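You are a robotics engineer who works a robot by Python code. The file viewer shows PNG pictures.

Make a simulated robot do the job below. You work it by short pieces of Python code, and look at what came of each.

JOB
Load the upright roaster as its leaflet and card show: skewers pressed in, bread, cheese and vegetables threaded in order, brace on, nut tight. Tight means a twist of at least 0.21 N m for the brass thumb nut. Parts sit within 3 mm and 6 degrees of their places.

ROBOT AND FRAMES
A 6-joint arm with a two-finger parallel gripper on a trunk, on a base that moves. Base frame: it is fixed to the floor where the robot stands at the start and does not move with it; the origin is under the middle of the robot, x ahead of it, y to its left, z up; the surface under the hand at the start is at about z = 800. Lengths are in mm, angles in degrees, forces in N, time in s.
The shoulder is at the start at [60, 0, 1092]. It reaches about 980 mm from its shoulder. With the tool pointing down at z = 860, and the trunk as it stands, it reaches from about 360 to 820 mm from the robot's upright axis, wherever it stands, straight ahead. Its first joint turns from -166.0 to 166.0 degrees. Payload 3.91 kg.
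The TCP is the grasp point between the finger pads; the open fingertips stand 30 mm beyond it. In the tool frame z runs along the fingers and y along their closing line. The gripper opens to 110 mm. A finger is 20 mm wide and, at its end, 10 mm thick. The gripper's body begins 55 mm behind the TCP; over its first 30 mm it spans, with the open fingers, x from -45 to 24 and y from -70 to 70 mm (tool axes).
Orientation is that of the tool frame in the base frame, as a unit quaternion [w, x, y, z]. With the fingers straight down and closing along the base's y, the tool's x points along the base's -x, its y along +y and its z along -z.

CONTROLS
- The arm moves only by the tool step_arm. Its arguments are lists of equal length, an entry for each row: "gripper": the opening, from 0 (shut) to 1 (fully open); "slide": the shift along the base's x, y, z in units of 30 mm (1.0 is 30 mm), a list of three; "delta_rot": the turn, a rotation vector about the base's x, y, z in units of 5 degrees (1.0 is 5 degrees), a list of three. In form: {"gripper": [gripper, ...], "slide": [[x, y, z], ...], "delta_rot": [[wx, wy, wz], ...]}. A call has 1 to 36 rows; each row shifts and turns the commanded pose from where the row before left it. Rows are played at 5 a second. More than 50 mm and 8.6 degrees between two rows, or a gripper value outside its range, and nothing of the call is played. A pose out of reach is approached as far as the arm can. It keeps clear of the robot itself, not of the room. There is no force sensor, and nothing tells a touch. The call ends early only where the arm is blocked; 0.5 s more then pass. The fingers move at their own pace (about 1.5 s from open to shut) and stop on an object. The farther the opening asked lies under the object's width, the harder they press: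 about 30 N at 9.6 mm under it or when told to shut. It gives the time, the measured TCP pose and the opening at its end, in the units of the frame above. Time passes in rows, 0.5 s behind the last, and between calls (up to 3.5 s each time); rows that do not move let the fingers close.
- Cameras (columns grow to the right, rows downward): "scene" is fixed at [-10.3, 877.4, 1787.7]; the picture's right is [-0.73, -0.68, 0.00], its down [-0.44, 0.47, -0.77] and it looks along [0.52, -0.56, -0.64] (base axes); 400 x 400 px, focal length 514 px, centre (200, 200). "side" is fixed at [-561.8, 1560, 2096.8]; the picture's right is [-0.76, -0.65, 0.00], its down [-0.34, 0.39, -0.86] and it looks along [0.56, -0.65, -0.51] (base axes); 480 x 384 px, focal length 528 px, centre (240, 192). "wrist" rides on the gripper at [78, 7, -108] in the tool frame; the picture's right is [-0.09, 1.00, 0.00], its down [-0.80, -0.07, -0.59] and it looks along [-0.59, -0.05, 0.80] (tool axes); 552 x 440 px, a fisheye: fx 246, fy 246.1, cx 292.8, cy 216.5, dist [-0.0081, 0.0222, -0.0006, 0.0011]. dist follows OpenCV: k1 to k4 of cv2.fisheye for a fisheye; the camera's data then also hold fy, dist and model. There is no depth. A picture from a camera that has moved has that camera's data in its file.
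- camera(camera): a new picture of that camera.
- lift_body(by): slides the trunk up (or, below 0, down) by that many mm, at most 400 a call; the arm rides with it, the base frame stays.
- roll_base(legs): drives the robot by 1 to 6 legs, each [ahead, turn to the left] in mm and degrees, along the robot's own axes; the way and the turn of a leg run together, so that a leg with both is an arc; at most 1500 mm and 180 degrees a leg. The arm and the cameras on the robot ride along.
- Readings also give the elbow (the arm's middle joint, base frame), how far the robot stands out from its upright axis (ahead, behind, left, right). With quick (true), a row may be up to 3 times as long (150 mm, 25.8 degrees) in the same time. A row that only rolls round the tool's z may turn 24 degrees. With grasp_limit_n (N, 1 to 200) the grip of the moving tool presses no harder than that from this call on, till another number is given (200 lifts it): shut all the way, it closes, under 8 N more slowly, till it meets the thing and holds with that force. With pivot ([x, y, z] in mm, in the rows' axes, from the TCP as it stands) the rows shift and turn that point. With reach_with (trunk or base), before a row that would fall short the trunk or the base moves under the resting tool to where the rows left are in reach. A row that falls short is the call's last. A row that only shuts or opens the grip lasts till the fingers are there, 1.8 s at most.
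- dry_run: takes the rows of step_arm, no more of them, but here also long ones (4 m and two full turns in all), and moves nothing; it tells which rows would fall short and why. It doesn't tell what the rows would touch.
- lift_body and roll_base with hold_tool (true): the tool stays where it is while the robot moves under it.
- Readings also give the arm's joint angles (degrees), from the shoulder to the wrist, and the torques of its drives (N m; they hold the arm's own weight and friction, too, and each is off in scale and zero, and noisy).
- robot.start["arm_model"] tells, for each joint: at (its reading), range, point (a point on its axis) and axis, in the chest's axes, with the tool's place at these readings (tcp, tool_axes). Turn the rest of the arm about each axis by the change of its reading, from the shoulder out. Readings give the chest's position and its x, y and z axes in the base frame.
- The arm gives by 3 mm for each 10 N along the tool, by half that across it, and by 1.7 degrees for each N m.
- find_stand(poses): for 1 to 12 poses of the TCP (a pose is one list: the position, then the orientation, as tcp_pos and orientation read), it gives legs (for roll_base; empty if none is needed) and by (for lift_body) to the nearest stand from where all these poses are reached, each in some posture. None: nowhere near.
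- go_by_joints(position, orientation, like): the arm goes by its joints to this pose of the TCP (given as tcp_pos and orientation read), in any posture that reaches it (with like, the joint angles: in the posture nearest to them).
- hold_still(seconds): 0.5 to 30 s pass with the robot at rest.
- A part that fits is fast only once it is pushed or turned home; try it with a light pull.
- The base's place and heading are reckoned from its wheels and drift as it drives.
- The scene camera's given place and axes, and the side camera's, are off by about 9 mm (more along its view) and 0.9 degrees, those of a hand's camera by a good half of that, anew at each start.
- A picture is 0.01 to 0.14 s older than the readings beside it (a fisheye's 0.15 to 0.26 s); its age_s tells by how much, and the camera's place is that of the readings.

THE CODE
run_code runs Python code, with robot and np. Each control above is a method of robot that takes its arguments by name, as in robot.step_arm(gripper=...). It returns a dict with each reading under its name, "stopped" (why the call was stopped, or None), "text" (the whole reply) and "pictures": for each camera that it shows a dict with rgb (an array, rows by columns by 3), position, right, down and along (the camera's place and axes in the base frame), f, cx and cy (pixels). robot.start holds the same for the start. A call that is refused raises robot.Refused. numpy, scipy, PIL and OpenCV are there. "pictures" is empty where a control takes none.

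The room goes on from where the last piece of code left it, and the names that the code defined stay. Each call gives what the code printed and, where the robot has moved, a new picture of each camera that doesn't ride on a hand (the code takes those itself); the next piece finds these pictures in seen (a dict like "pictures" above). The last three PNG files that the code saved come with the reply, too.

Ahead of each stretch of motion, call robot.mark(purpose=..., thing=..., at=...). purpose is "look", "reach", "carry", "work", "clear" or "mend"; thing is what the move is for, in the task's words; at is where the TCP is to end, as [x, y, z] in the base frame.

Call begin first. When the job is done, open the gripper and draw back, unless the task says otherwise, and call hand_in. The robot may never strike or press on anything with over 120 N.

Request:
begin()

```text
The code runs in /workdir/runs/start0.
time_s: 0.0
tcp_pos: [447.3, -205.1, 1129.3]
orientation: [-0.001, 0.0, 1.0, -0.001]
grip_width: 110.1
joint angles: [27.9, 8.7, 0.0, 110.6, 0.0, 60.7, -27.9]
joint torques: [0.71, -13.21, 0.11, -8.06, -0.03, 0.05, 0.1]
elbow: [146.5, -45.1, 1484.6]
trunk travel left (down, up): [-517.0, 93.0]
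robot x, y, heading: [0.4, 4.7, 0.1]
stands out: [504.0, 260.0, 267.0, 276.0]
chest position: [-0.7, -0.5, 1093.5]
chest axes: [[1.0, 0.0, -0.0001], [0.0, 1.0, 0.0], [0.0001, 0.0, 1.0]]
at 0 s; pictures: scene, side
```

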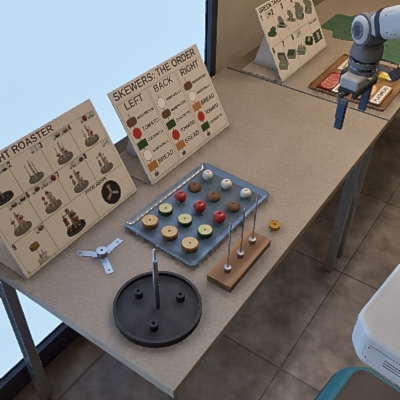

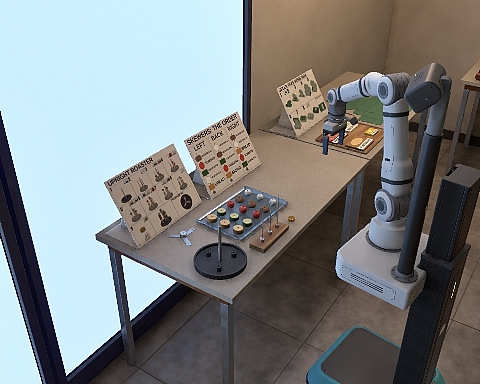

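```python
from PIL import Image
import numpy as np, cv2, os
print(robot.start.keys())
print(robot.start['arm_model'])
for k,v in robot.start['pictures'].items():
    print(k,{a:b for a,b in v.items() if a!='rgb'})
sc=robot.start['pictures']['scene']
Image.fromarray(sc['rgb']).resize((1400,1400),Image.LANCZOS).save('sc.png')
w=robot.camera(camera='wrist')
print(w['text'])
p=w['pictures']['wrist']
print({a:b for a,b in p.items() if a!='rgb'})
Image.fromarray(p['rgb']).resize((1104,880),Image.LANCZOS).save('w.png')
sd=robot.start['pictures']['side']
Image.fromarray(sd['rgb'][120:320,80:320]).resize((1440,1200),Image.LANCZOS).save('sd.png')
```

```text
dict_keys(['stopped', 'text', 'time_s', 'tcp_pos', 'orientation', 'grip_width', 'joint angles', 'joint torques', 'elbow', 'trunk travel left (down, up)', 'robot x, y, heading', 'stands out', 'chest position', 'chest axes', 'pictures', 'arm_model'])
{'at': [27.93, 8.7, 0.0, 110.56, -0.01, 60.74, -27.92], 'range': [[-164.0, 164.0], [-84.0, 118.0], [0.0, 0.0], [2.0, 147.0], [-164.0, 164.0], [-115.0, 115.0], [-172.0, 172.0]], 'point': [[59.9, 0.0, -159.8], [59.9, 0.0, 0.2], [75.9, -8.5, 118.8], [146.3, -45.8, 389.8], [253.9, -102.9, 365.0], [447.9, -205.7, 242.0], [447.9, -205.7, 172.0]], 'axis': [[0.0001, 0.0, -1.0], [0.4684, 0.8835, 0.0], [0.0, 0.0, 0.0], [0.4684, 0.8835, 0.0], [0.7709, -0.4086, -0.4886], [0.4683, 0.8836, -0.0001], [0.0, -0.0001, -1.0]], 'slides': [False, False, False, False, False, False, False], 'tcp': [447.9, -205.7, 37.0], 'tool_axes': [[-1.0, 0.0, 0.0], [0.0, 1.0, -0.0001], [0.0, -0.0001, -1.0]]}
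scene {'position': array([ -10.3,  877.4, 1787.7]), 'right': array([-0.7336, -0.6796,  0.    ]), 'down': array([-0.4367,  0.4713, -0.7663]), 'along': array([ 0.5208, -0.5621, -0.6425]), 'f': 513.6, 'cx': 200.0, 'cy': 200.0, 'age_s': 0.05}
wrist {'position': array([ 370.5, -198.6, 1236.6]), 'right': array([ 0.0891,  0.996 , -0.001 ]), 'down': array([ 0.8017, -0.0711,  0.5935]), 'along': array([ 0.5911, -0.0537, -0.8048]), 'f': 246.0, 'cx': 292.8, 'cy': 216.5, 'fy': 246.1, 'dist': array([-0.0081,  0.0222, -0.0006,  0.0011]), 'model': 'fisheye', 'age_s': 0.218}
side {'position': array([-561.8, 1560. , 2096.8]), 'right': array([-0.7557, -0.6549,  0.    ]), 'down': array([-0.3372,  0.3891, -0.8572]), 'along': array([ 0.5614, -0.6478, -0.5149]), 'f': 527.5, 'cx': 240.0, 'cy': 192.0, 'age_s': 0.091}
taken
{'position': array([ 370.5, -198.6, 1236.6]), 'right': array([ 0.0891,  0.996 , -0.001 ]), 'down': array([ 0.8017, -0.0711,  0.5935]), 'along': array([ 0.5911, -0.0537, -0.8048]), 'f': 246.0, 'cx': 292.8, 'cy': 216.5, 'fy': 246.1, 'dist': array([-0.0081,  0.0222, -0.0006,  0.0011]), 'model': 'fisheye', 'age_s': 0.218}
at 0 s; pictures: sc.png, w.png, sd.png
```

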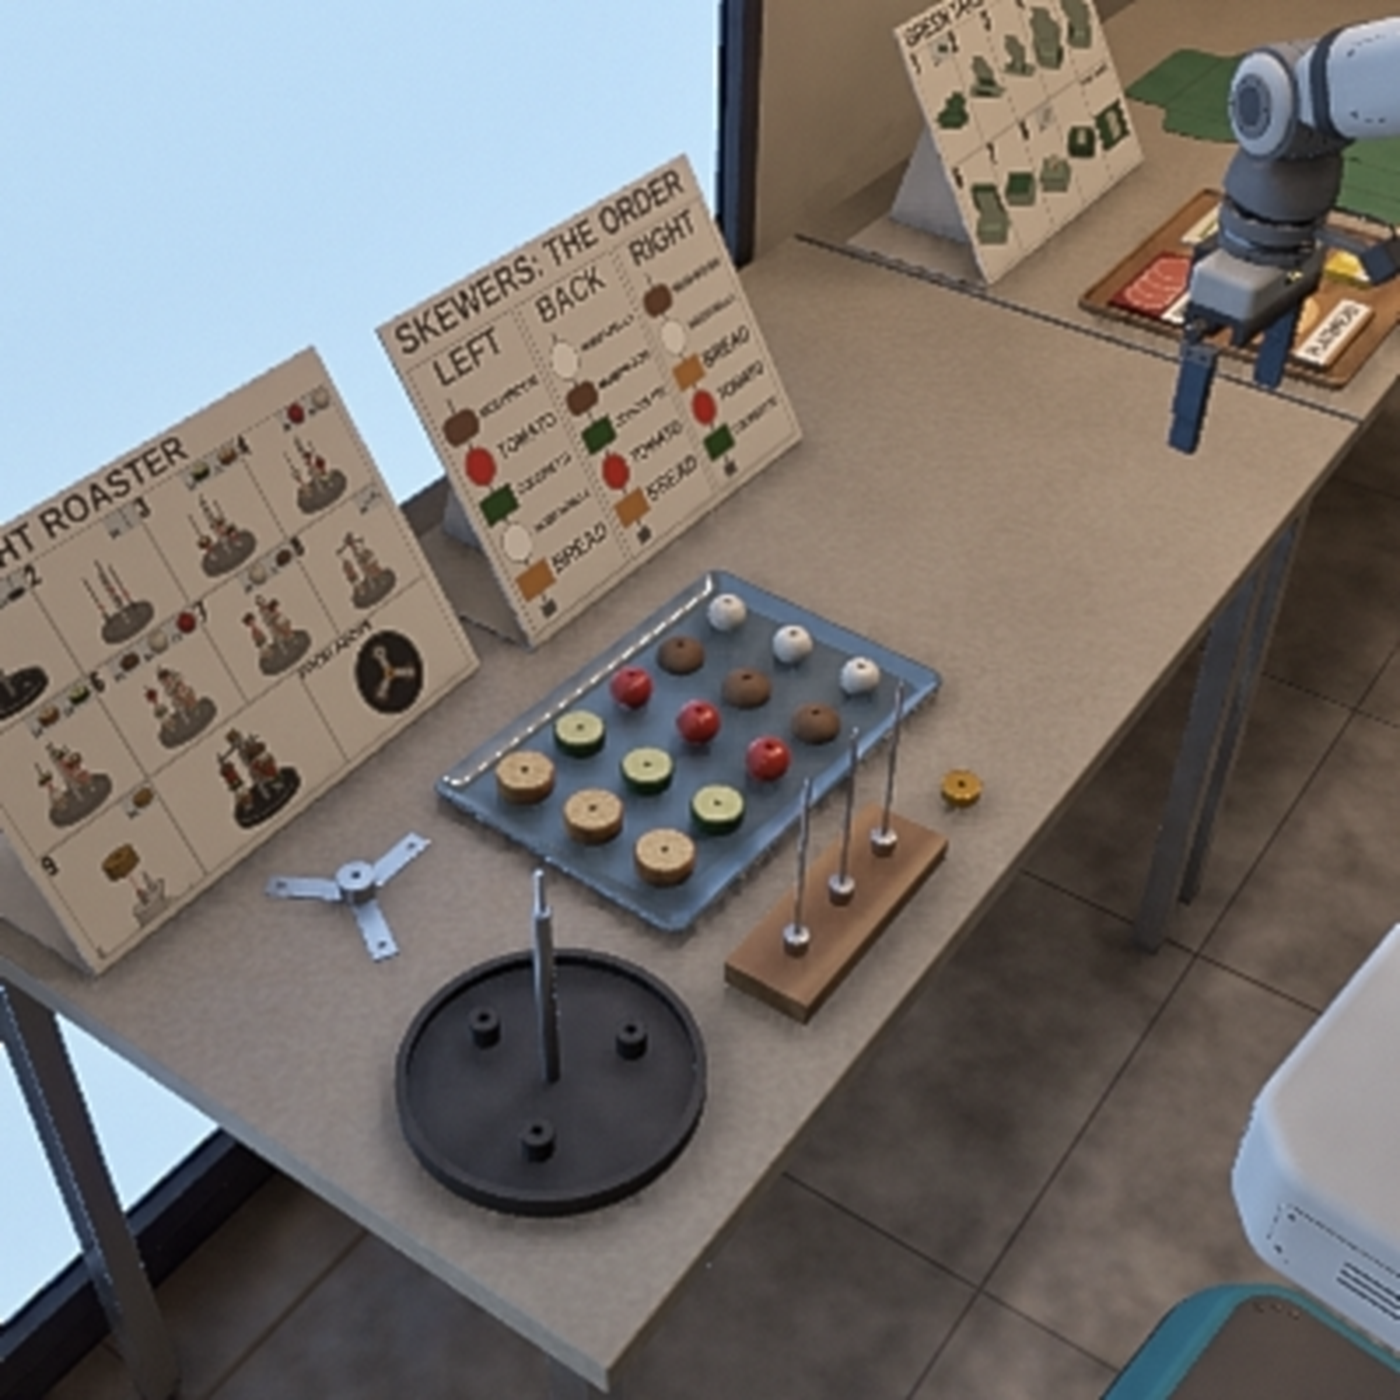

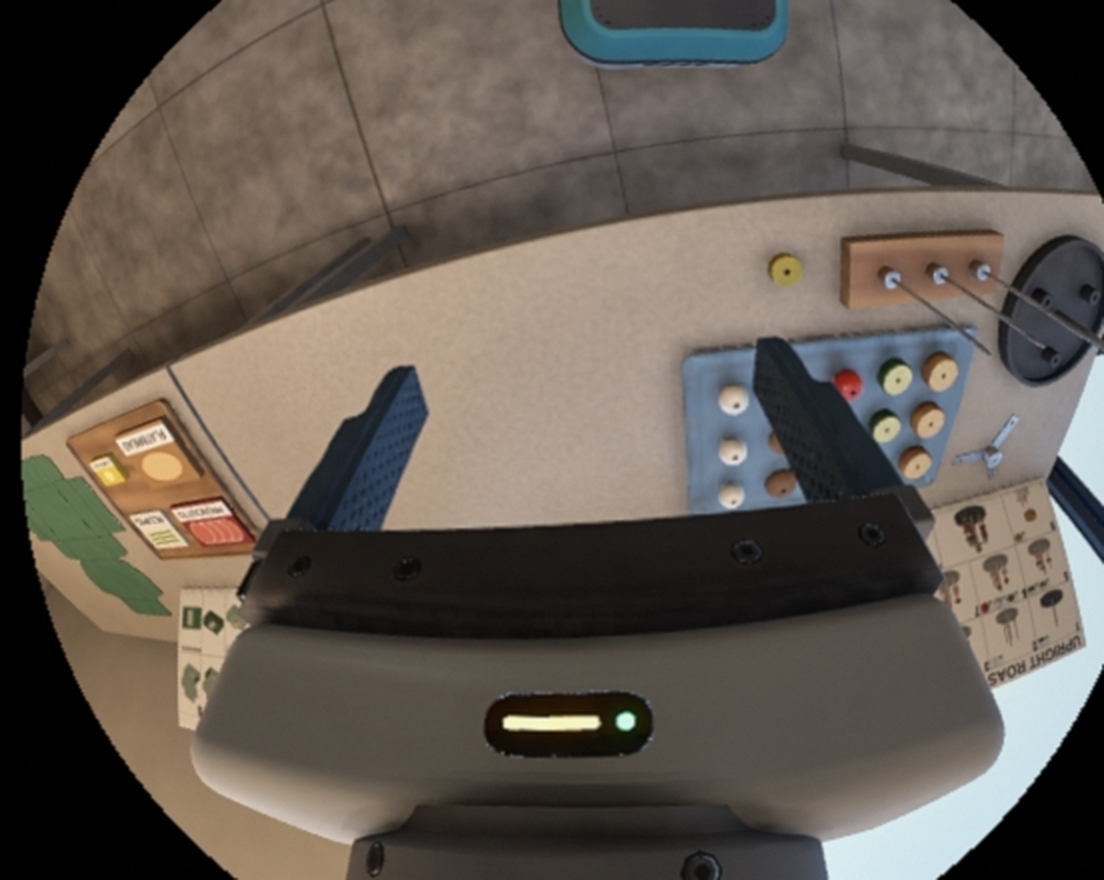

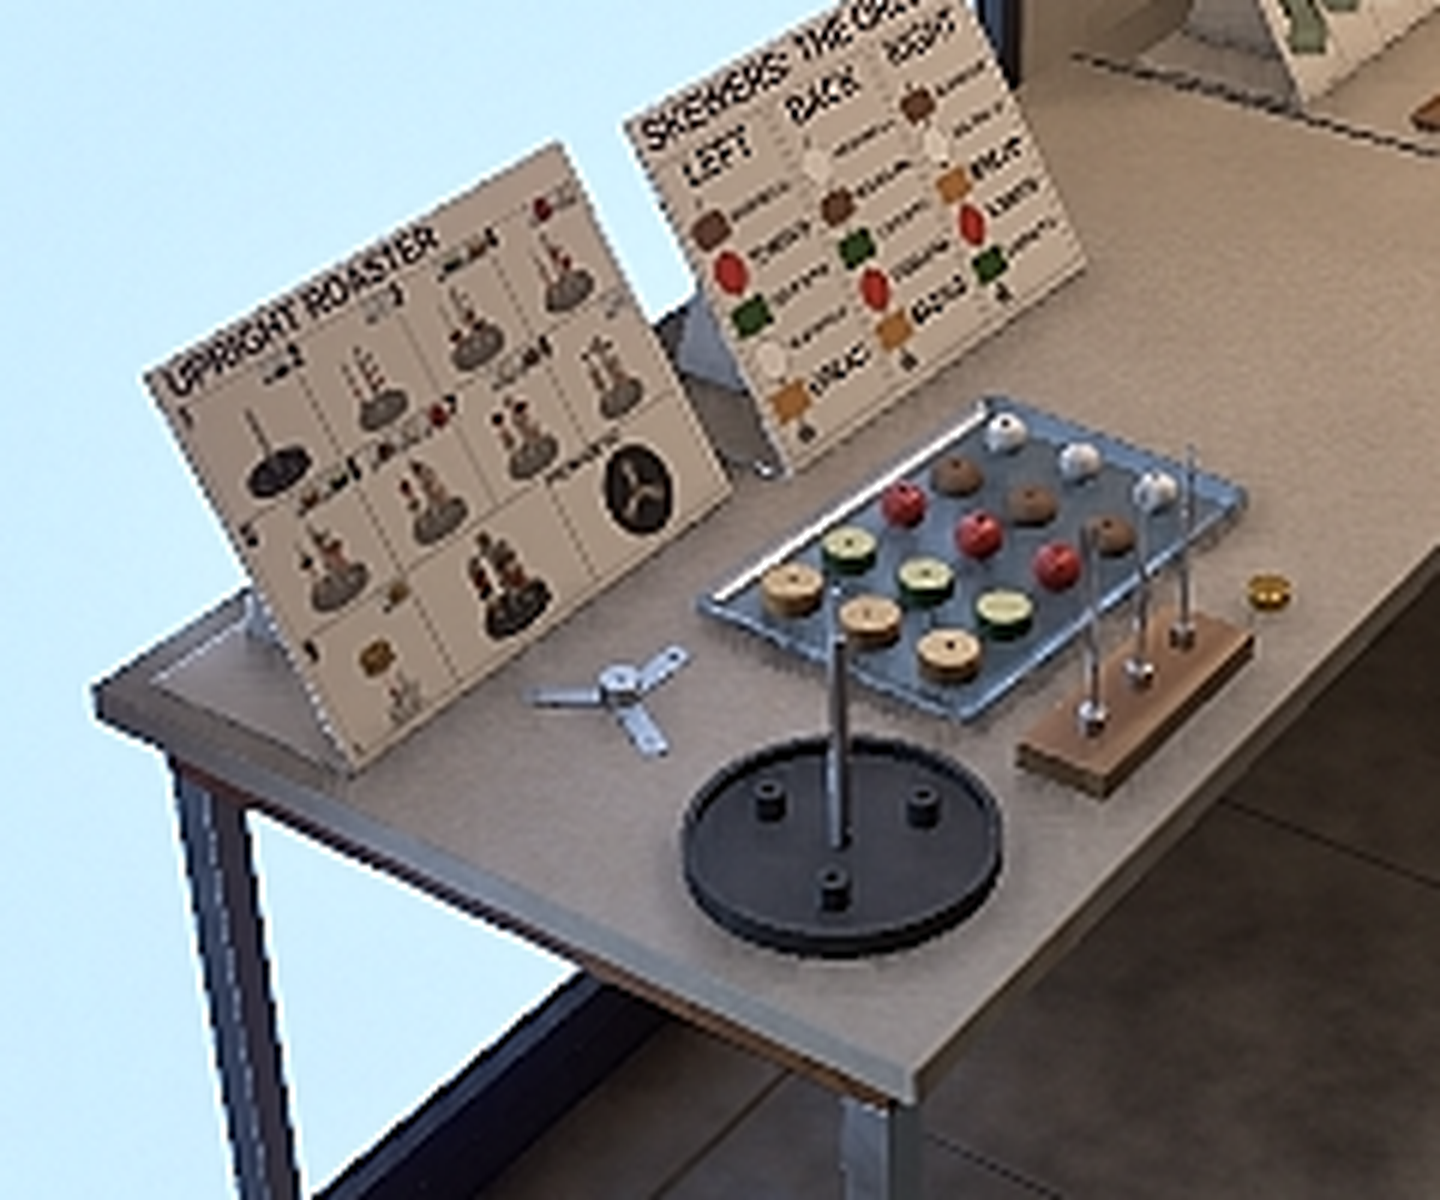

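```python
from scipy.spatial.transform import Rotation as Rot
from scipy.optimize import least_squares
import pickle
def ray(c,u,v):
    x=(u-c['cx'])/c['f']; y=(v-c['cy'])/c.get('fy',c['f'])
    if c.get('model')=='fisheye':
        td=np.hypot(x,y); k=c['dist']; t=td
        for _ in range(20):
            f=t*(1+k[0]*t**2+k[1]*t**4+k[2]*t**6+k[3]*t**8)-td
            t-=f/(1+3*k[0]*t**2+5*k[1]*t**4+7*k[2]*t**6+9*k[3]*t**8)
        s=np.sin(t)/max(td,1e-9); d=np.array([x*s,y*s,np.cos(t)])
    else: d=np.array([x,y,1.])
    d=d[0]*np.array(c['right'])+d[1]*np.array(c['down'])+d[2]*np.array(c['along'])
    return d/np.linalg.norm(d)
def proj(c,P):
    P=np.asarray(P,float); d=P-np.array(c['position'])
    x=d@np.array(c['right']); y=d@np.array(c['down']); z=d@np.array(c['along'])
    if c.get('model')=='fisheye':
        r=np.hypot(x,y); t=np.arctan2(r,z); k=c['dist']
        td=t*(1+k[0]*t**2+k[1]*t**4+k[2]*t**6+k[3]*t**8); s=td/np.maximum(r,1e-9)
        return np.stack([c['cx']+c['f']*x*s,c['cy']+c['fy']*y*s],-1)
    return np.stack([c['cx']+c['f']*x/z,c['cy']+c['f']*y/z],-1)
def onz(c,u,v,z):
    d=ray(c,u,v); o=np.array(c['position']); return o+d*(z-o[2])/d[2]
def tri(obs):
    A=np.zeros((3,3)); b=np.zeros(3)
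    for c,u,v in obs:
        d=ray(c,u,v); M=np.eye(3)-np.outer(d,d); A+=M; b+=M@np.array(c['position'])
    P=np.linalg.solve(A,b)
    return P,[np.round(proj(c,P)-[u,v],1) for c,u,v in obs]
np.set_printoptions(precision=2,suppress=True,linewidth=160)
W0=robot.start['pictures']['wrist']; SC=sc; SD=sd
def S(x,y): return (SC,x/3.5-.5,y/3.5-.5)
def D(x,y): return (SD,x/6+80-.5,y/6+120-.5)
def Wp(x,y): return (W0,x/2-.5,y/2-.5)
pts={'nut':[S(961,782),D(1269,586),Wp(787,270)],
'sk1 foot':[S(883,838),D(1183,632),Wp(892,281)],
'sk2 foot':[S(841,884),D(1139,668),Wp(939,275)],
'sk3 foot':[S(796,934),D(1092,712),Wp(983,271)],
'sk1 tip':[S(899,680),D(1192,445),Wp(990,354)],
'bread1':[S(664,850),D(948,647),Wp(942,373)],
'bread2':[S(592,808),D(870,613),Wp(930,421)],
'bread3':[S(525,770),D(793,579),Wp(917,464)],
'moz1':[S(861,663),D(1156,478),Wp(733,401)],
'moz2':[S(793,632),D(1080,450),Wp(732,453)],
'moz3':[S(727,600),D(1006,420),Wp(731,497)],
'brace':[S(356,874),D(619,678),Wp(994,459)],
'sockB':[S(484,1018),D(769,792),Wp(1051,359)],
'sockR':[S(631,1031),D(922,796),Wp(1043,299)],
'sockL':[S(538,1132),D(834,880),Wp(1091,295)],
'post':[S(539,872),D(836,590)],
}
for k,o in pts.items(): print(k,*tri(o))
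def crop(c,box,s,fn=None):
    x0,y0,x1,y1=box
    im=Image.fromarray(c['rgb'][y0:y1,x0:x1]).resize(((x1-x0)*s,(y1-y0)*s),Image.BICUBIC)
    if fn: im.save(fn)
    return im
crop(W0,(380,90,552,350),5).rotate(180).save('w.png')
# rectify cards
def rect(c,quad,size,fn):
    q=np.float32(quad); w,h=size
    H=cv2.getPerspectiveTransform(q,np.float32([[0,0],[w,0],[w,h],[0,h]]))
    Image.fromarray(cv2.warpPerspective(c['rgb'],H,(w,h),flags=cv2.INTER_CUBIC)).save(fn)
rect(SC,[S(375,328)[1:],S(685,152)[1:],S(803,437)[1:],S(535,647)[1:]],(1100,900),'card.png')
rect(SC,[S(-125,590)[1:],S(312,345)[1:],S(480,665)[1:],S(97,977)[1:]],(1300,1000),'leaf.png')
```

```text
nut [524.29 -24.93 826.69] [array([6.8, 5.5]), array([-1. , -0.8]), array([1.8, 9.8])]
sk1 foot [523.55  80.22 842.65] [array([6. , 5.5]), array([-1.2, -1.1]), array([0.9, 7.5])]
sk2 foot [516.05 137.89 843.89] [array([6.4, 5.3]), array([-1. , -0.6]), array([1.1, 8.1])]
sk3 foot [508.13 198.06 844.08] [array([6.3, 5.7]), array([-0.8, -0.8]), array([0.9, 7.8])]
sk1 tip [522.78  80.06 993.8 ] [array([6.3, 6.1]), array([-1.2, -0.7]), array([ 0.8, 10.9])]
bread1 [641.58 192.35 830.43] [array([5.9, 6. ]), array([-0.8, -0.2]), array([0.9, 8.3])]
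bread2 [711.08 198.52 831.09] [array([6. , 6.4]), array([-1. , -0.1]), array([0.7, 8.2])]
bread3 [781.34 204.06 830.96] [array([5.5, 6.1]), array([-1. ,  0.1]), array([0.5, 7.7])]
moz1 [664.06 -72.14 836.9 ] [array([6.2, 6.5]), array([-0.8, -0.2]), array([ 1.2, 11.2])]
moz2 [735.05 -66.99 834.59] [array([5.8, 6.4]), array([-1.,  0.]), array([ 0.7, 10.3])]
moz3 [805.81 -61.32 834.81] [array([5.7, 6.6]), array([-1.1,  0.3]), array([ 0.3, 10.1])]
brace [794.15 364.3  825.57] [array([5.2, 6.6]), array([-0.9, -0.2]), array([0.4, 6.5])]
sockB [622.92 391.34 829.03] [array([5.7, 6.1]), array([-0.7, -0.4]), array([0.6, 6.4])]
sockR [541.26 330.64 830.4 ] [array([6.2, 5.7]), array([-0.4, -0.1]), array([0.9, 7.6])]
sockL [528.19 429.9  829.64] [array([6.1, 6. ]), array([-0.6, -0.5]), array([0.6, 6.4])]
post [585.82 369.48 995.08] [array([3.7, 1.4]), array([-2.1, -0.8])]
at 0 s; pictures: w.png, card.png, leaf.png
```

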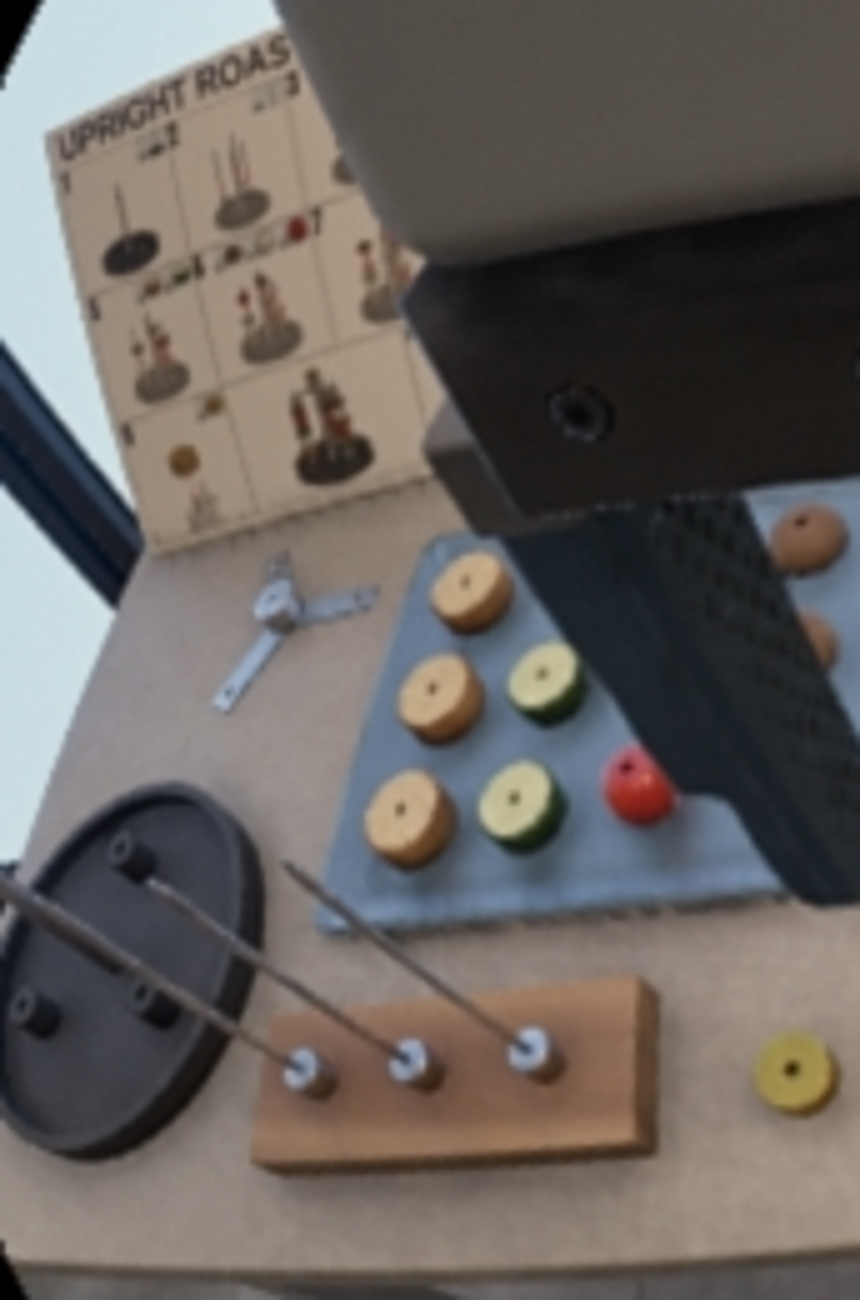

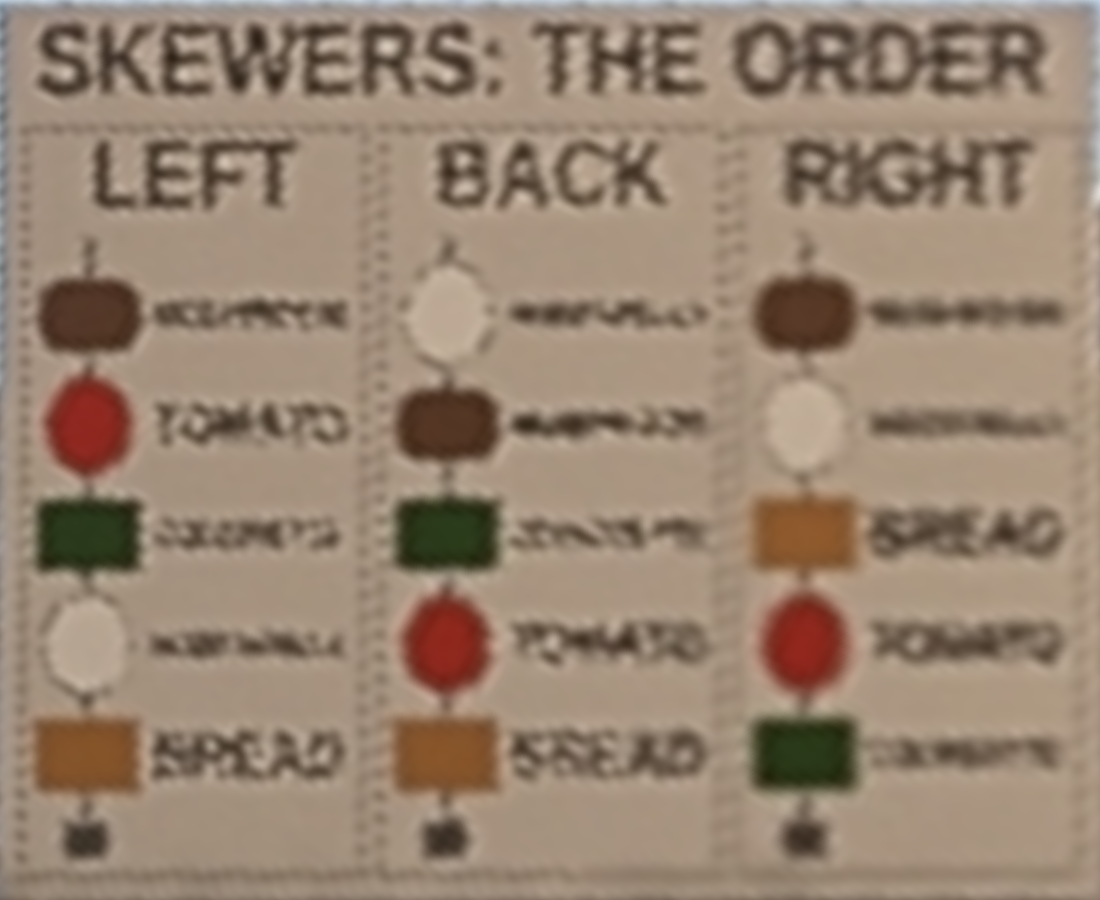

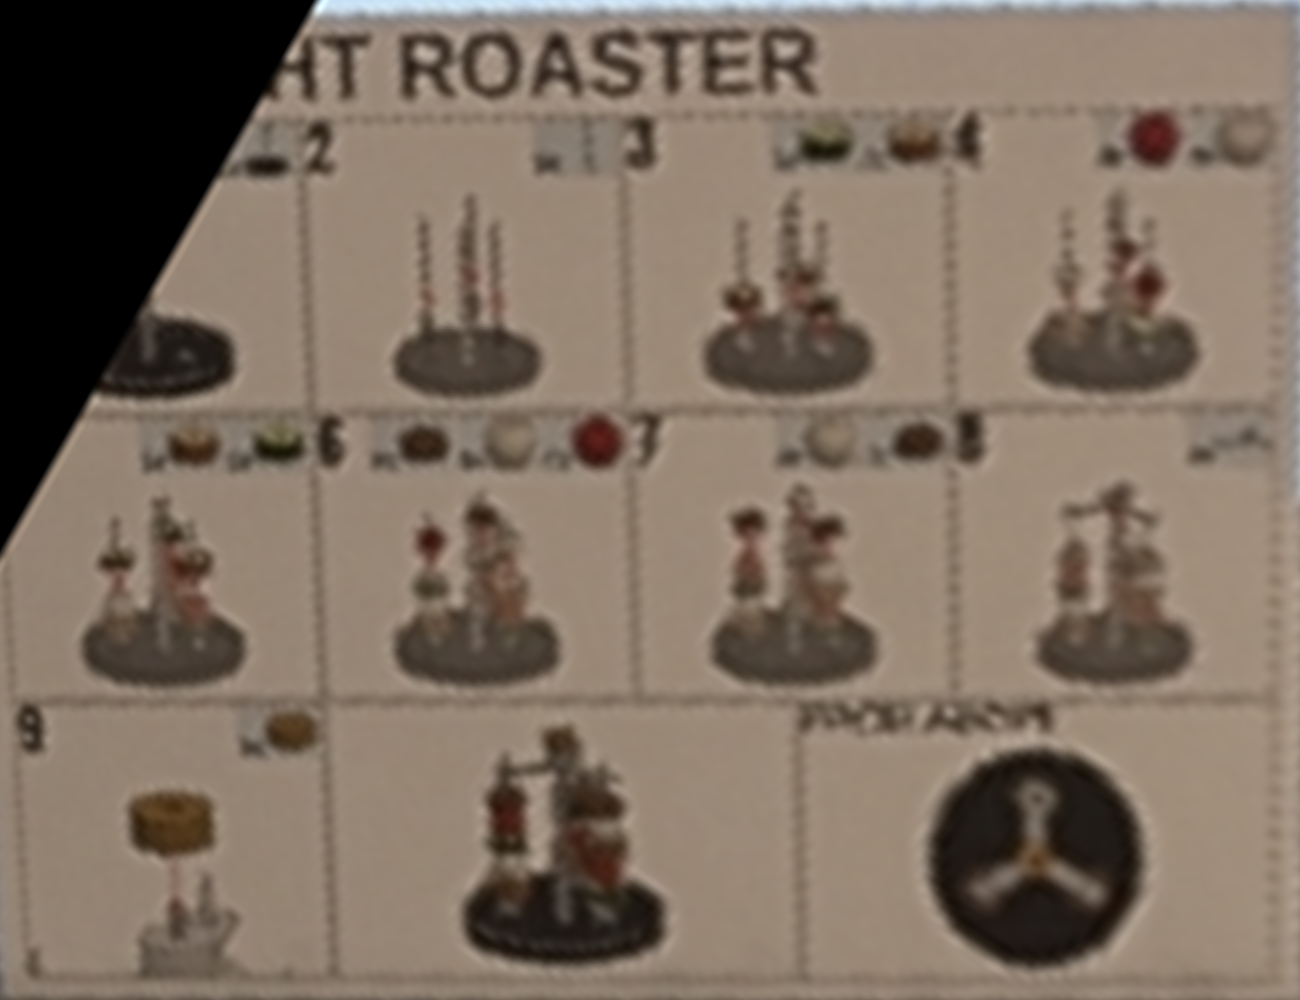

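```python
def adj(c,p):
    R=Rot.from_rotvec(np.radians(p[3:6])).as_matrix(); c2=dict(c)
    c2['position']=np.array(c['position'])+p[:3]
    for k in('right','down','along'): c2[k]=R@np.array(c[k])
    return c2
pts.update({'cour1':[S(717,802),D(1004,606),Wp(896,378)],'cour2':[S(647,765),D(925,576),Wp(885,425)],
 'cour3':[S(579,727),D(849,543)],'tom1':[S(770,746),D(1059,552)],'tom2':[S(700,708),D(981,521)],'tom3':[S(632,674),D(904,489)],
 'mush1':[S(817,710),D(1109,523)],'mush2':[S(747,676),D(1032,492)],'mush3':[S(681,643),D(957,463)],
 'tablecorner':[S(609,1367),D(915,1075)],'leafBL':[S(97,977),D(355,772)],'leafBR':[S(480,665),D(733,495)],'leafTR':[S(312,345),D(560,143)],
 'cardTL':[S(375,328),D(622,122)],'cardBL':[S(535,647),D(790,478)],'cardBR':[S(803,437),D(1088,268)]})
names=list(pts); cams=[SC,SD,W0]
def ci(c): return [i for i,k in enumerate(cams) if k is c][0]
def res(x):
    cs=[adj(cams[i],x[6*i:6*i+6]) for i in range(3)]; r=[]
    for j,n in enumerate(names):
        P=x[18+3*j:21+3*j]
        for c,u,v in pts[n]: r+=list((proj(cs[ci(c)],P)-[u,v])/0.5)
    r+=list(x[0:3]/6)+list(x[3:6]/.55)+list(x[6:9]/6)+list(x[9:12]/.55)+list(x[12:15]/3)+list(x[15:18]/.3)
    r.append((x[20+3*names.index('tablecorner')]-800)/5)
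    return np.array(r)
x0=np.r_[np.zeros(18),np.concatenate([tri(pts[n])[0] for n in names])]
s=least_squares(res,x0,loss='soft_l1'); print(s.x[:18].reshape(3,6), np.sqrt(np.mean(s.fun**2)))
P0={n:s.x[18+3*j:21+3*j] for j,n in enumerate(names)}
for n in names: print(n,P0[n])
SCa=adj(SC,s.x[:6]); SDa=adj(SD,s.x[6:12]); W0a=adj(W0,s.x[12:18])
print('edge',onz(SCa,*S(1355,425)[1:],800),onz(SCa,*S(900,950)[1:],800))
q=[0,0,1,0]
poses=[[*P0['brace'][:2],835]+q,[*P0['brace'][:2],1060]+q,[*P0['moz3'][:2],835]+q,[*P0['bread3'][:2],835]+q,[*P0['bread3'][:2],1060]+q,[*P0['nut'][:2],835]+q,[*P0['sk1 tip'][:2],1080]+q,[*P0['sockB'][:2],1080]+q,[*P0['sockL'][:2],930]+q]
print(robot.find_stand(poses=[[float(a) for a in p] for p in poses])['text'])
```

```text
[[-1.44  3.47  0.05  0.62  1.24 -0.68]
 [ 1.93 -2.91 -0.08  0.36  0.29  0.02]
 [-0.11 -0.1   1.67 -0.05 -0.53  0.16]] 0.4871584524549698
nut [516.19 -21.   807.19]
sk1 foot [514.49  86.62 827.38]
sk2 foot [507.02 144.91 829.09]
sk3 foot [498.69 205.52 830.55]
sk1 tip [514.07  86.43 981.97]
bread1 [632.61 198.31 816.44]
bread2 [702.21 203.95 817.51]
bread3 [772.02 208.95 817.77]
moz1 [656.22 -69.69 818.54]
moz2 [726.61 -64.13 817.82]
moz3 [796.48 -58.11 818.96]
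brace [784.61 369.34 814.22]
sockB [613.64 398.24 817.69]
sockR [531.68 338.44 817.76]
sockL [518.67 437.99 818.71]
post [ 553.3   391.8  1000.22]
cour1 [638.79 131.42 814.06]
cour2 [707.79 137.09 812.26]
cour3 [778.92 142.14 813.2 ]
tom1 [641.28  66.42 827.05]
tom2 [716.38  65.69 821.54]
tom3 [780.21  78.9  829.23]
mush1 [650.42  -3.96 813.64]
mush2 [716.98   6.59 818.28]
mush3 [787.05  11.62 817.73]
tablecorner [383.1  513.31 793.2 ]
leafBL [851.59 549.73 801.78]
leafBR [915.58 126.59 790.83]
leafTR [1064.51  145.44 1051.13]
cardTL [1049.58   93.56 1051.59]
cardBL [905.52  72.17 783.82]
cardBR [ 948.92 -348.04  782.18]
edge [ 535.03 -725.38  800.  ] [449.94 144.94 800.  ]
legs: [[0.0, 45.0], [212.1, 0.0], [0.0, -45.0]]
by: 0.0
at 0 s; pictures: scene, side
```

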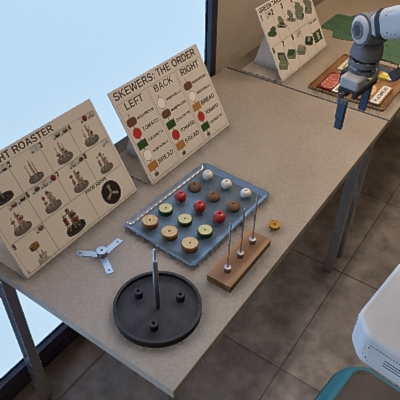

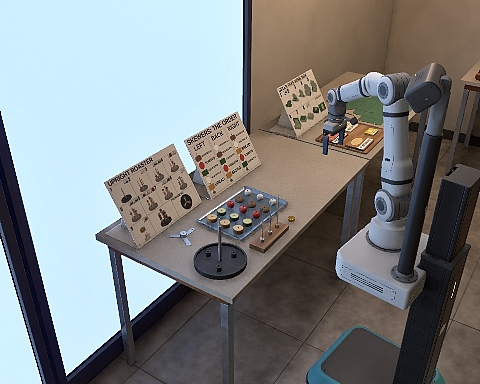

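```python
cur=np.array(robot.start['tcp_pos'])
def dry(points,start):
    sl=[];p=np.array(start,float)
    for q_ in points:
        q_=np.array(q_,float); sl.append(((q_-p)/30).tolist()); p=q_
    return robot.dry_run(gripper=[1]*len(sl),slide=sl,delta_rot=[[0,0,0]]*len(sl))['text']
for dx in (70,100):
    o=np.array([dx,0,0])
    L=[[514,86,1080],[514,86,930],[516,-21,825],[796,-58,825],[796,-58,1050],[785,369,1060],[785,369,825],[519,438,930]]
    print(dx,dry([np.array(l)-o for l in L],cur))
print('chest corner',tri([(SCa,358,318),(SDa,337,252)]))
print('base front',onz(W0a,337,33,200),onz(W0a,337,33,250))
print('legs',onz(W0a,424,76,0),onz(W0a,200,117,0))
```

```text
70 every row is in reach
100 every row is in reach
chest corner (array([162.95, 196.08, 924.58]), [array([ 1.1, -0.3]), array([-0.6,  0.2])])
base front [275.13 -19.4  200.  ] [279.72 -28.04 250.  ]
legs [453.37 471.5    0.  ] [ 605.07 -709.75    0.  ]
at 0 s; pictures: scene, side
```

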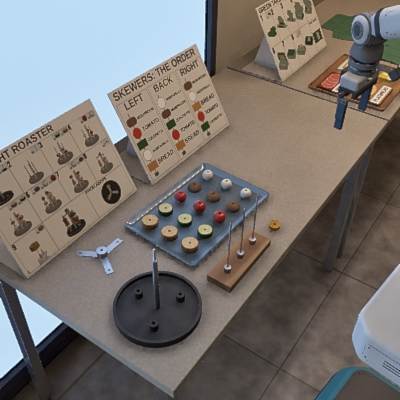

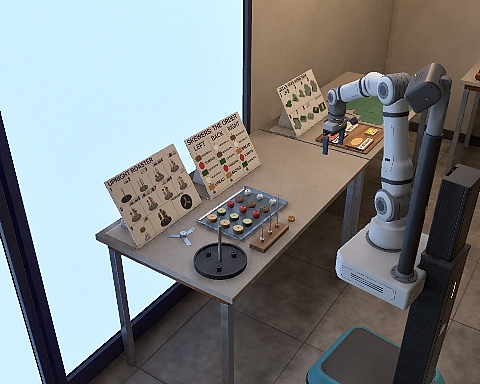

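```python
robot.mark(purpose='reach',thing='skewer',at=[542,-205,1129])
r=robot.roll_base(legs=[[95,0]])
print(r['text'])
SHOTS=[]
def shot(tag=''):
    w=robot.camera(camera='wrist'); c=w['pictures']['wrist']; c['tag']=tag
    c['tcp']=np.array(LAST['tcp_pos']); c['q']=np.array(LAST['orientation']); c['gw']=LAST['grip_width']
    SHOTS.append(c); return c
LAST=r
c=shot('afterroll')
print({a:b for a,b in c.items() if a!='rgb'})
Image.fromarray(c['rgb']).resize((1104,880),Image.LANCZOS).save('w.png')
```

```text
time_s: 1.7
tcp_pos: [543.6, -205.2, 1129.7]
orientation: [-0.001, 0.0, 1.0, -0.001]
grip_width: 110.1
joint angles: [27.9, 8.7, 0.0, 110.6, 0.0, 60.7, -27.9]
joint torques: [0.46, -13.45, -0.14, -7.82, 0.01, -0.01, 0.07]
elbow: [241.5, -48.8, 1479.5]
trunk travel left (down, up): [-517.0, 93.0]
robot x, y, heading: [95.9, -2.3, 0.0]
stands out: [503.0, 260.0, 267.0, 276.0]
chest position: [95.5, -0.7, 1091.6]
chest axes: [[1.0, 0.0007, 0.0002], [-0.0007, 1.0, 0.0], [-0.0002, 0.0, 1.0]]
{'position': array([ 467.2, -198.3, 1237. ]), 'right': array([0.09, 1.  , 0.  ]), 'down': array([ 0.8 , -0.07,  0.59]), 'along': array([ 0.59, -0.05, -0.8 ]), 'f': 246.0, 'cx': 292.8, 'cy': 216.5, 'fy': 246.1, 'dist': array([-0.01,  0.02, -0.  ,  0.  ]), 'model': 'fisheye', 'age_s': 0.238, 'tag': 'afterroll', 'tcp': array([ 543.6, -205.2, 1129.7]), 'q': array([-0.,  0.,  1., -0.]), 'gw': 110.1}
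at 2 s; pictures: scene, side, w.png
```

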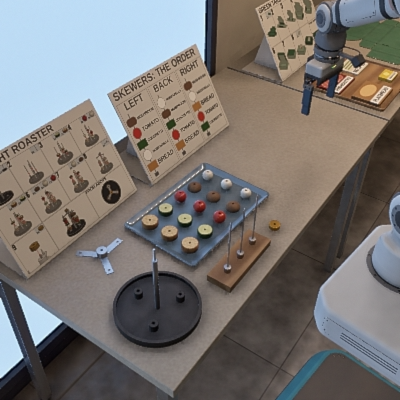

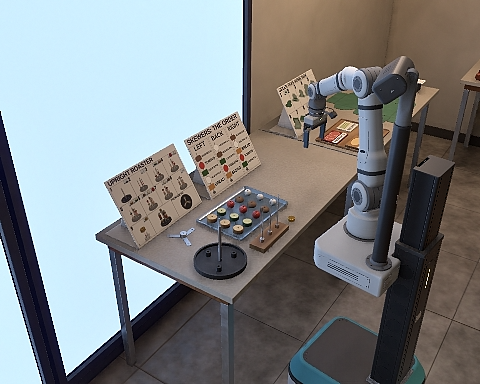

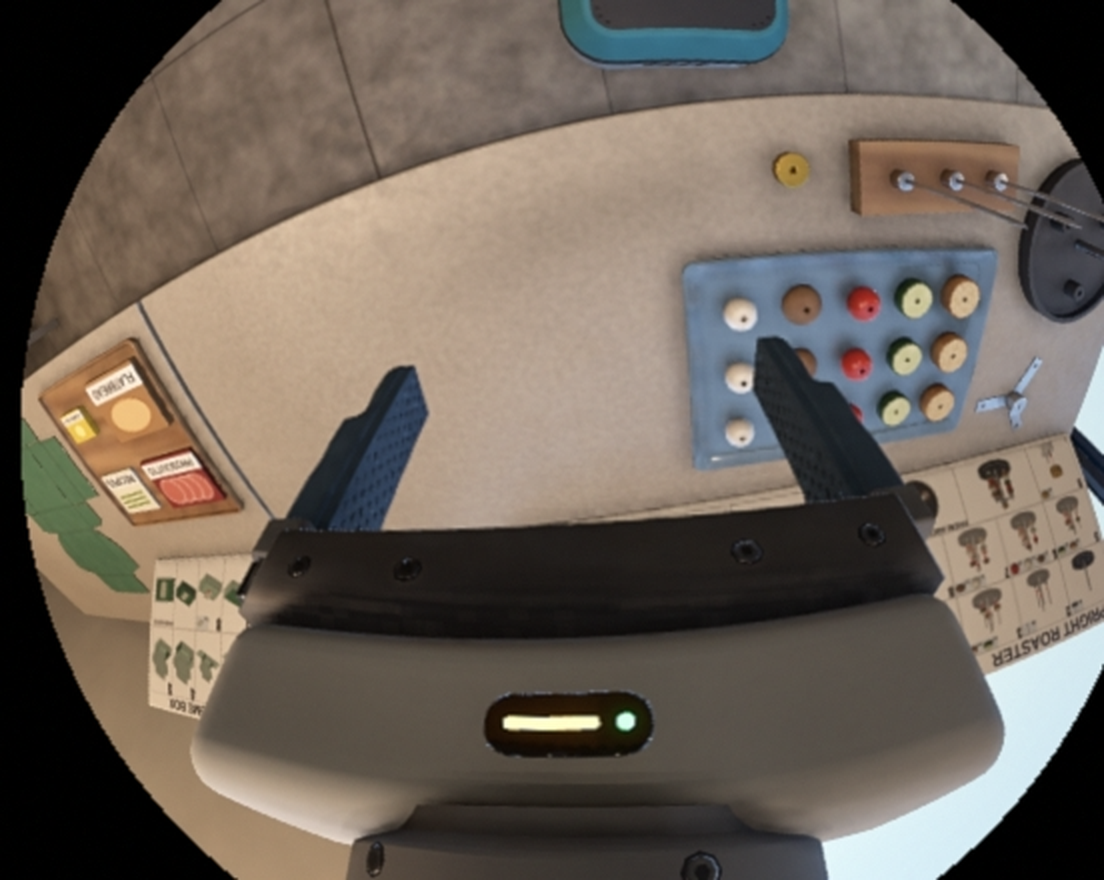

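```python
CMD=np.array([543.9,-205.4,1129.3,0.0]); GRIP=110.0
def plan(wps,vmax=42,acc=16,blend=40,wmax=8.0,vend=None):
    # wps: list of [x,y,z,yaw]; smooth path from CMD with rounded corners
    P=[CMD.copy()]+[np.array(w,float) for w in wps]
    k=vmax/wmax; sc_=np.array([1,1,1,k])
    def ln(d): return max(np.linalg.norm(d[:3]),abs(d[3])*k)
    pts_=[P[0]]
    for i in range(1,len(P)-1):
        a,b=P[i-1]-P[i],P[i+1]-P[i]
        bl=blend[i-1] if isinstance(blend,(list,tuple)) else blend
        la,lb=ln(a),ln(b)
        ra=min(bl,la*(1.0 if i==1 else .5)); rb=min(bl,lb*(1.0 if i==len(P)-2 else .5))
        A=P[i]+a/max(la,1e-9)*ra; B=P[i]+b/max(lb,1e-9)*rb
        for t in np.linspace(0,1,12): pts_.append((1-t)**2*A+2*t*(1-t)*P[i]+t*t*B)
    pts_.append(P[-1]); pts_=np.array(pts_)
    s=np.r_[0,np.cumsum([ln(d) for d in np.diff(pts_,axis=0)])]; L=s[-1]
    if L<1e-6: return pts_[-1:]
    for n in range(1,200):
        v=np.array([min(vmax,acc*(i+.7),acc*(n-i-.3)) for i in range(n)])
        if v.sum()>=L: break
    ss=np.cumsum(v)/v.sum()*L
    return np.stack([np.interp(ss,s,pts_[:,j]) for j in range(4)],1)
def play(T,g=None,gspan=(0,1),**kw):
    global CMD,GRIP,LAST
    n=len(T)
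    if g is None: G=np.full(n,GRIP)
    elif np.ndim(g)>0: G=np.array(g,float)
    else: G=GRIP+(g-GRIP)*np.clip(((np.arange(n)+1)/n-gspan[0])/max(gspan[1]-gspan[0],1e-6),0,1)
    for i in range(0,n,36):
        t=T[i:i+36]; d=np.diff(np.vstack([CMD,t]),axis=0)
        r=robot.step_arm(gripper=(G[i:i+36]/110).clip(0,1).tolist(),slide=(d[:,:3]/30).tolist(),delta_rot=[[0,0,float(a/5)] for a in d[:,3]],**kw)
        CMD=np.array(t[-1],float); GRIP=float(G[i:i+36][-1]); LAST=r
        if r['stopped']: print('STOPPED',r['stopped'],r['text']); raise RuntimeError('stopped')
    return r
def Rq(q): return Rot.from_quat([q[1],q[2],q[3],q[0]]).as_matrix()
def Ry(yaw): return Rot.from_euler('z',yaw,degrees=True).as_matrix()@np.diag([-1.,1,-1])
def stat(tag=''):
    r=LAST; e=Rot.from_matrix(Rq(r['orientation'])@Ry(CMD[3]).T).as_rotvec(degrees=True)
    print(tag,'t',r['time_s'],'cmd',CMD,'err',np.array(r['tcp_pos'])-CMD[:3],'rot',e,'gw',r['grip_width'],'tq',r['joint torques'],'q7',r['joint angles'][6])
def go(wps,g=None,gspan=(0,1),lim=None,quiet=False,**kw):
    T=plan(wps,**kw); r=play(T,g,gspan,**({'grasp_limit_n':lim} if lim else {}))
    if not quiet: stat('n=%d'%len(T))
    return r
def grip(g,lim=None):
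    r=play(CMD[None,:].copy(),[g],**({'grasp_limit_n':lim} if lim else {})); stat('grip'); return r
def shot(tag=''):
    w=robot.camera(camera='wrist'); c=w['pictures']['wrist']; c['tag']=tag
    c['tcp']=np.array(LAST['tcp_pos']); c['q']=np.array(LAST['orientation']); c['gw']=LAST['grip_width']; c['cmd']=CMD.copy()
    SHOTS.append(c); return c
def full(c,fn='w.png'): Image.fromarray(c['rgb']).resize((1656,1320),Image.BICUBIC).save(fn)
SHOTS[0]['cmd']=CMD.copy()
robot.mark(purpose='reach',thing='skewer',at=[499,205,955])
go([[520,20,1080,0]],g=60); c1=shot('way1')
go([[499,205,1035,0]],g=30); c2=shot('above sk3')
full(c1,'w1.png'); full(c2,'w2.png')
```

```text
n=8 t 3.7 cmd [ 520.   20. 1080.    0.] err [-1.1 -1.4 -3. ] rot [-0.34 -0.11  0.  ] gw 60.3 tq [0.76, -11.26, -0.27, -7.26, 0.07, 0.08, 0.08] q7 3.4
n=7 t 5.7 cmd [ 499.  205. 1035.    0.] err [-2.3 -0.3 -1.9] rot [0.   0.11 0.  ] gw 30.0 tq [0.86, -13.55, -0.48, -6.33, 0.14, -0.01, 0.12] q7 30.9
at 6 s; pictures: scene, side, w1.png, w2.png
```

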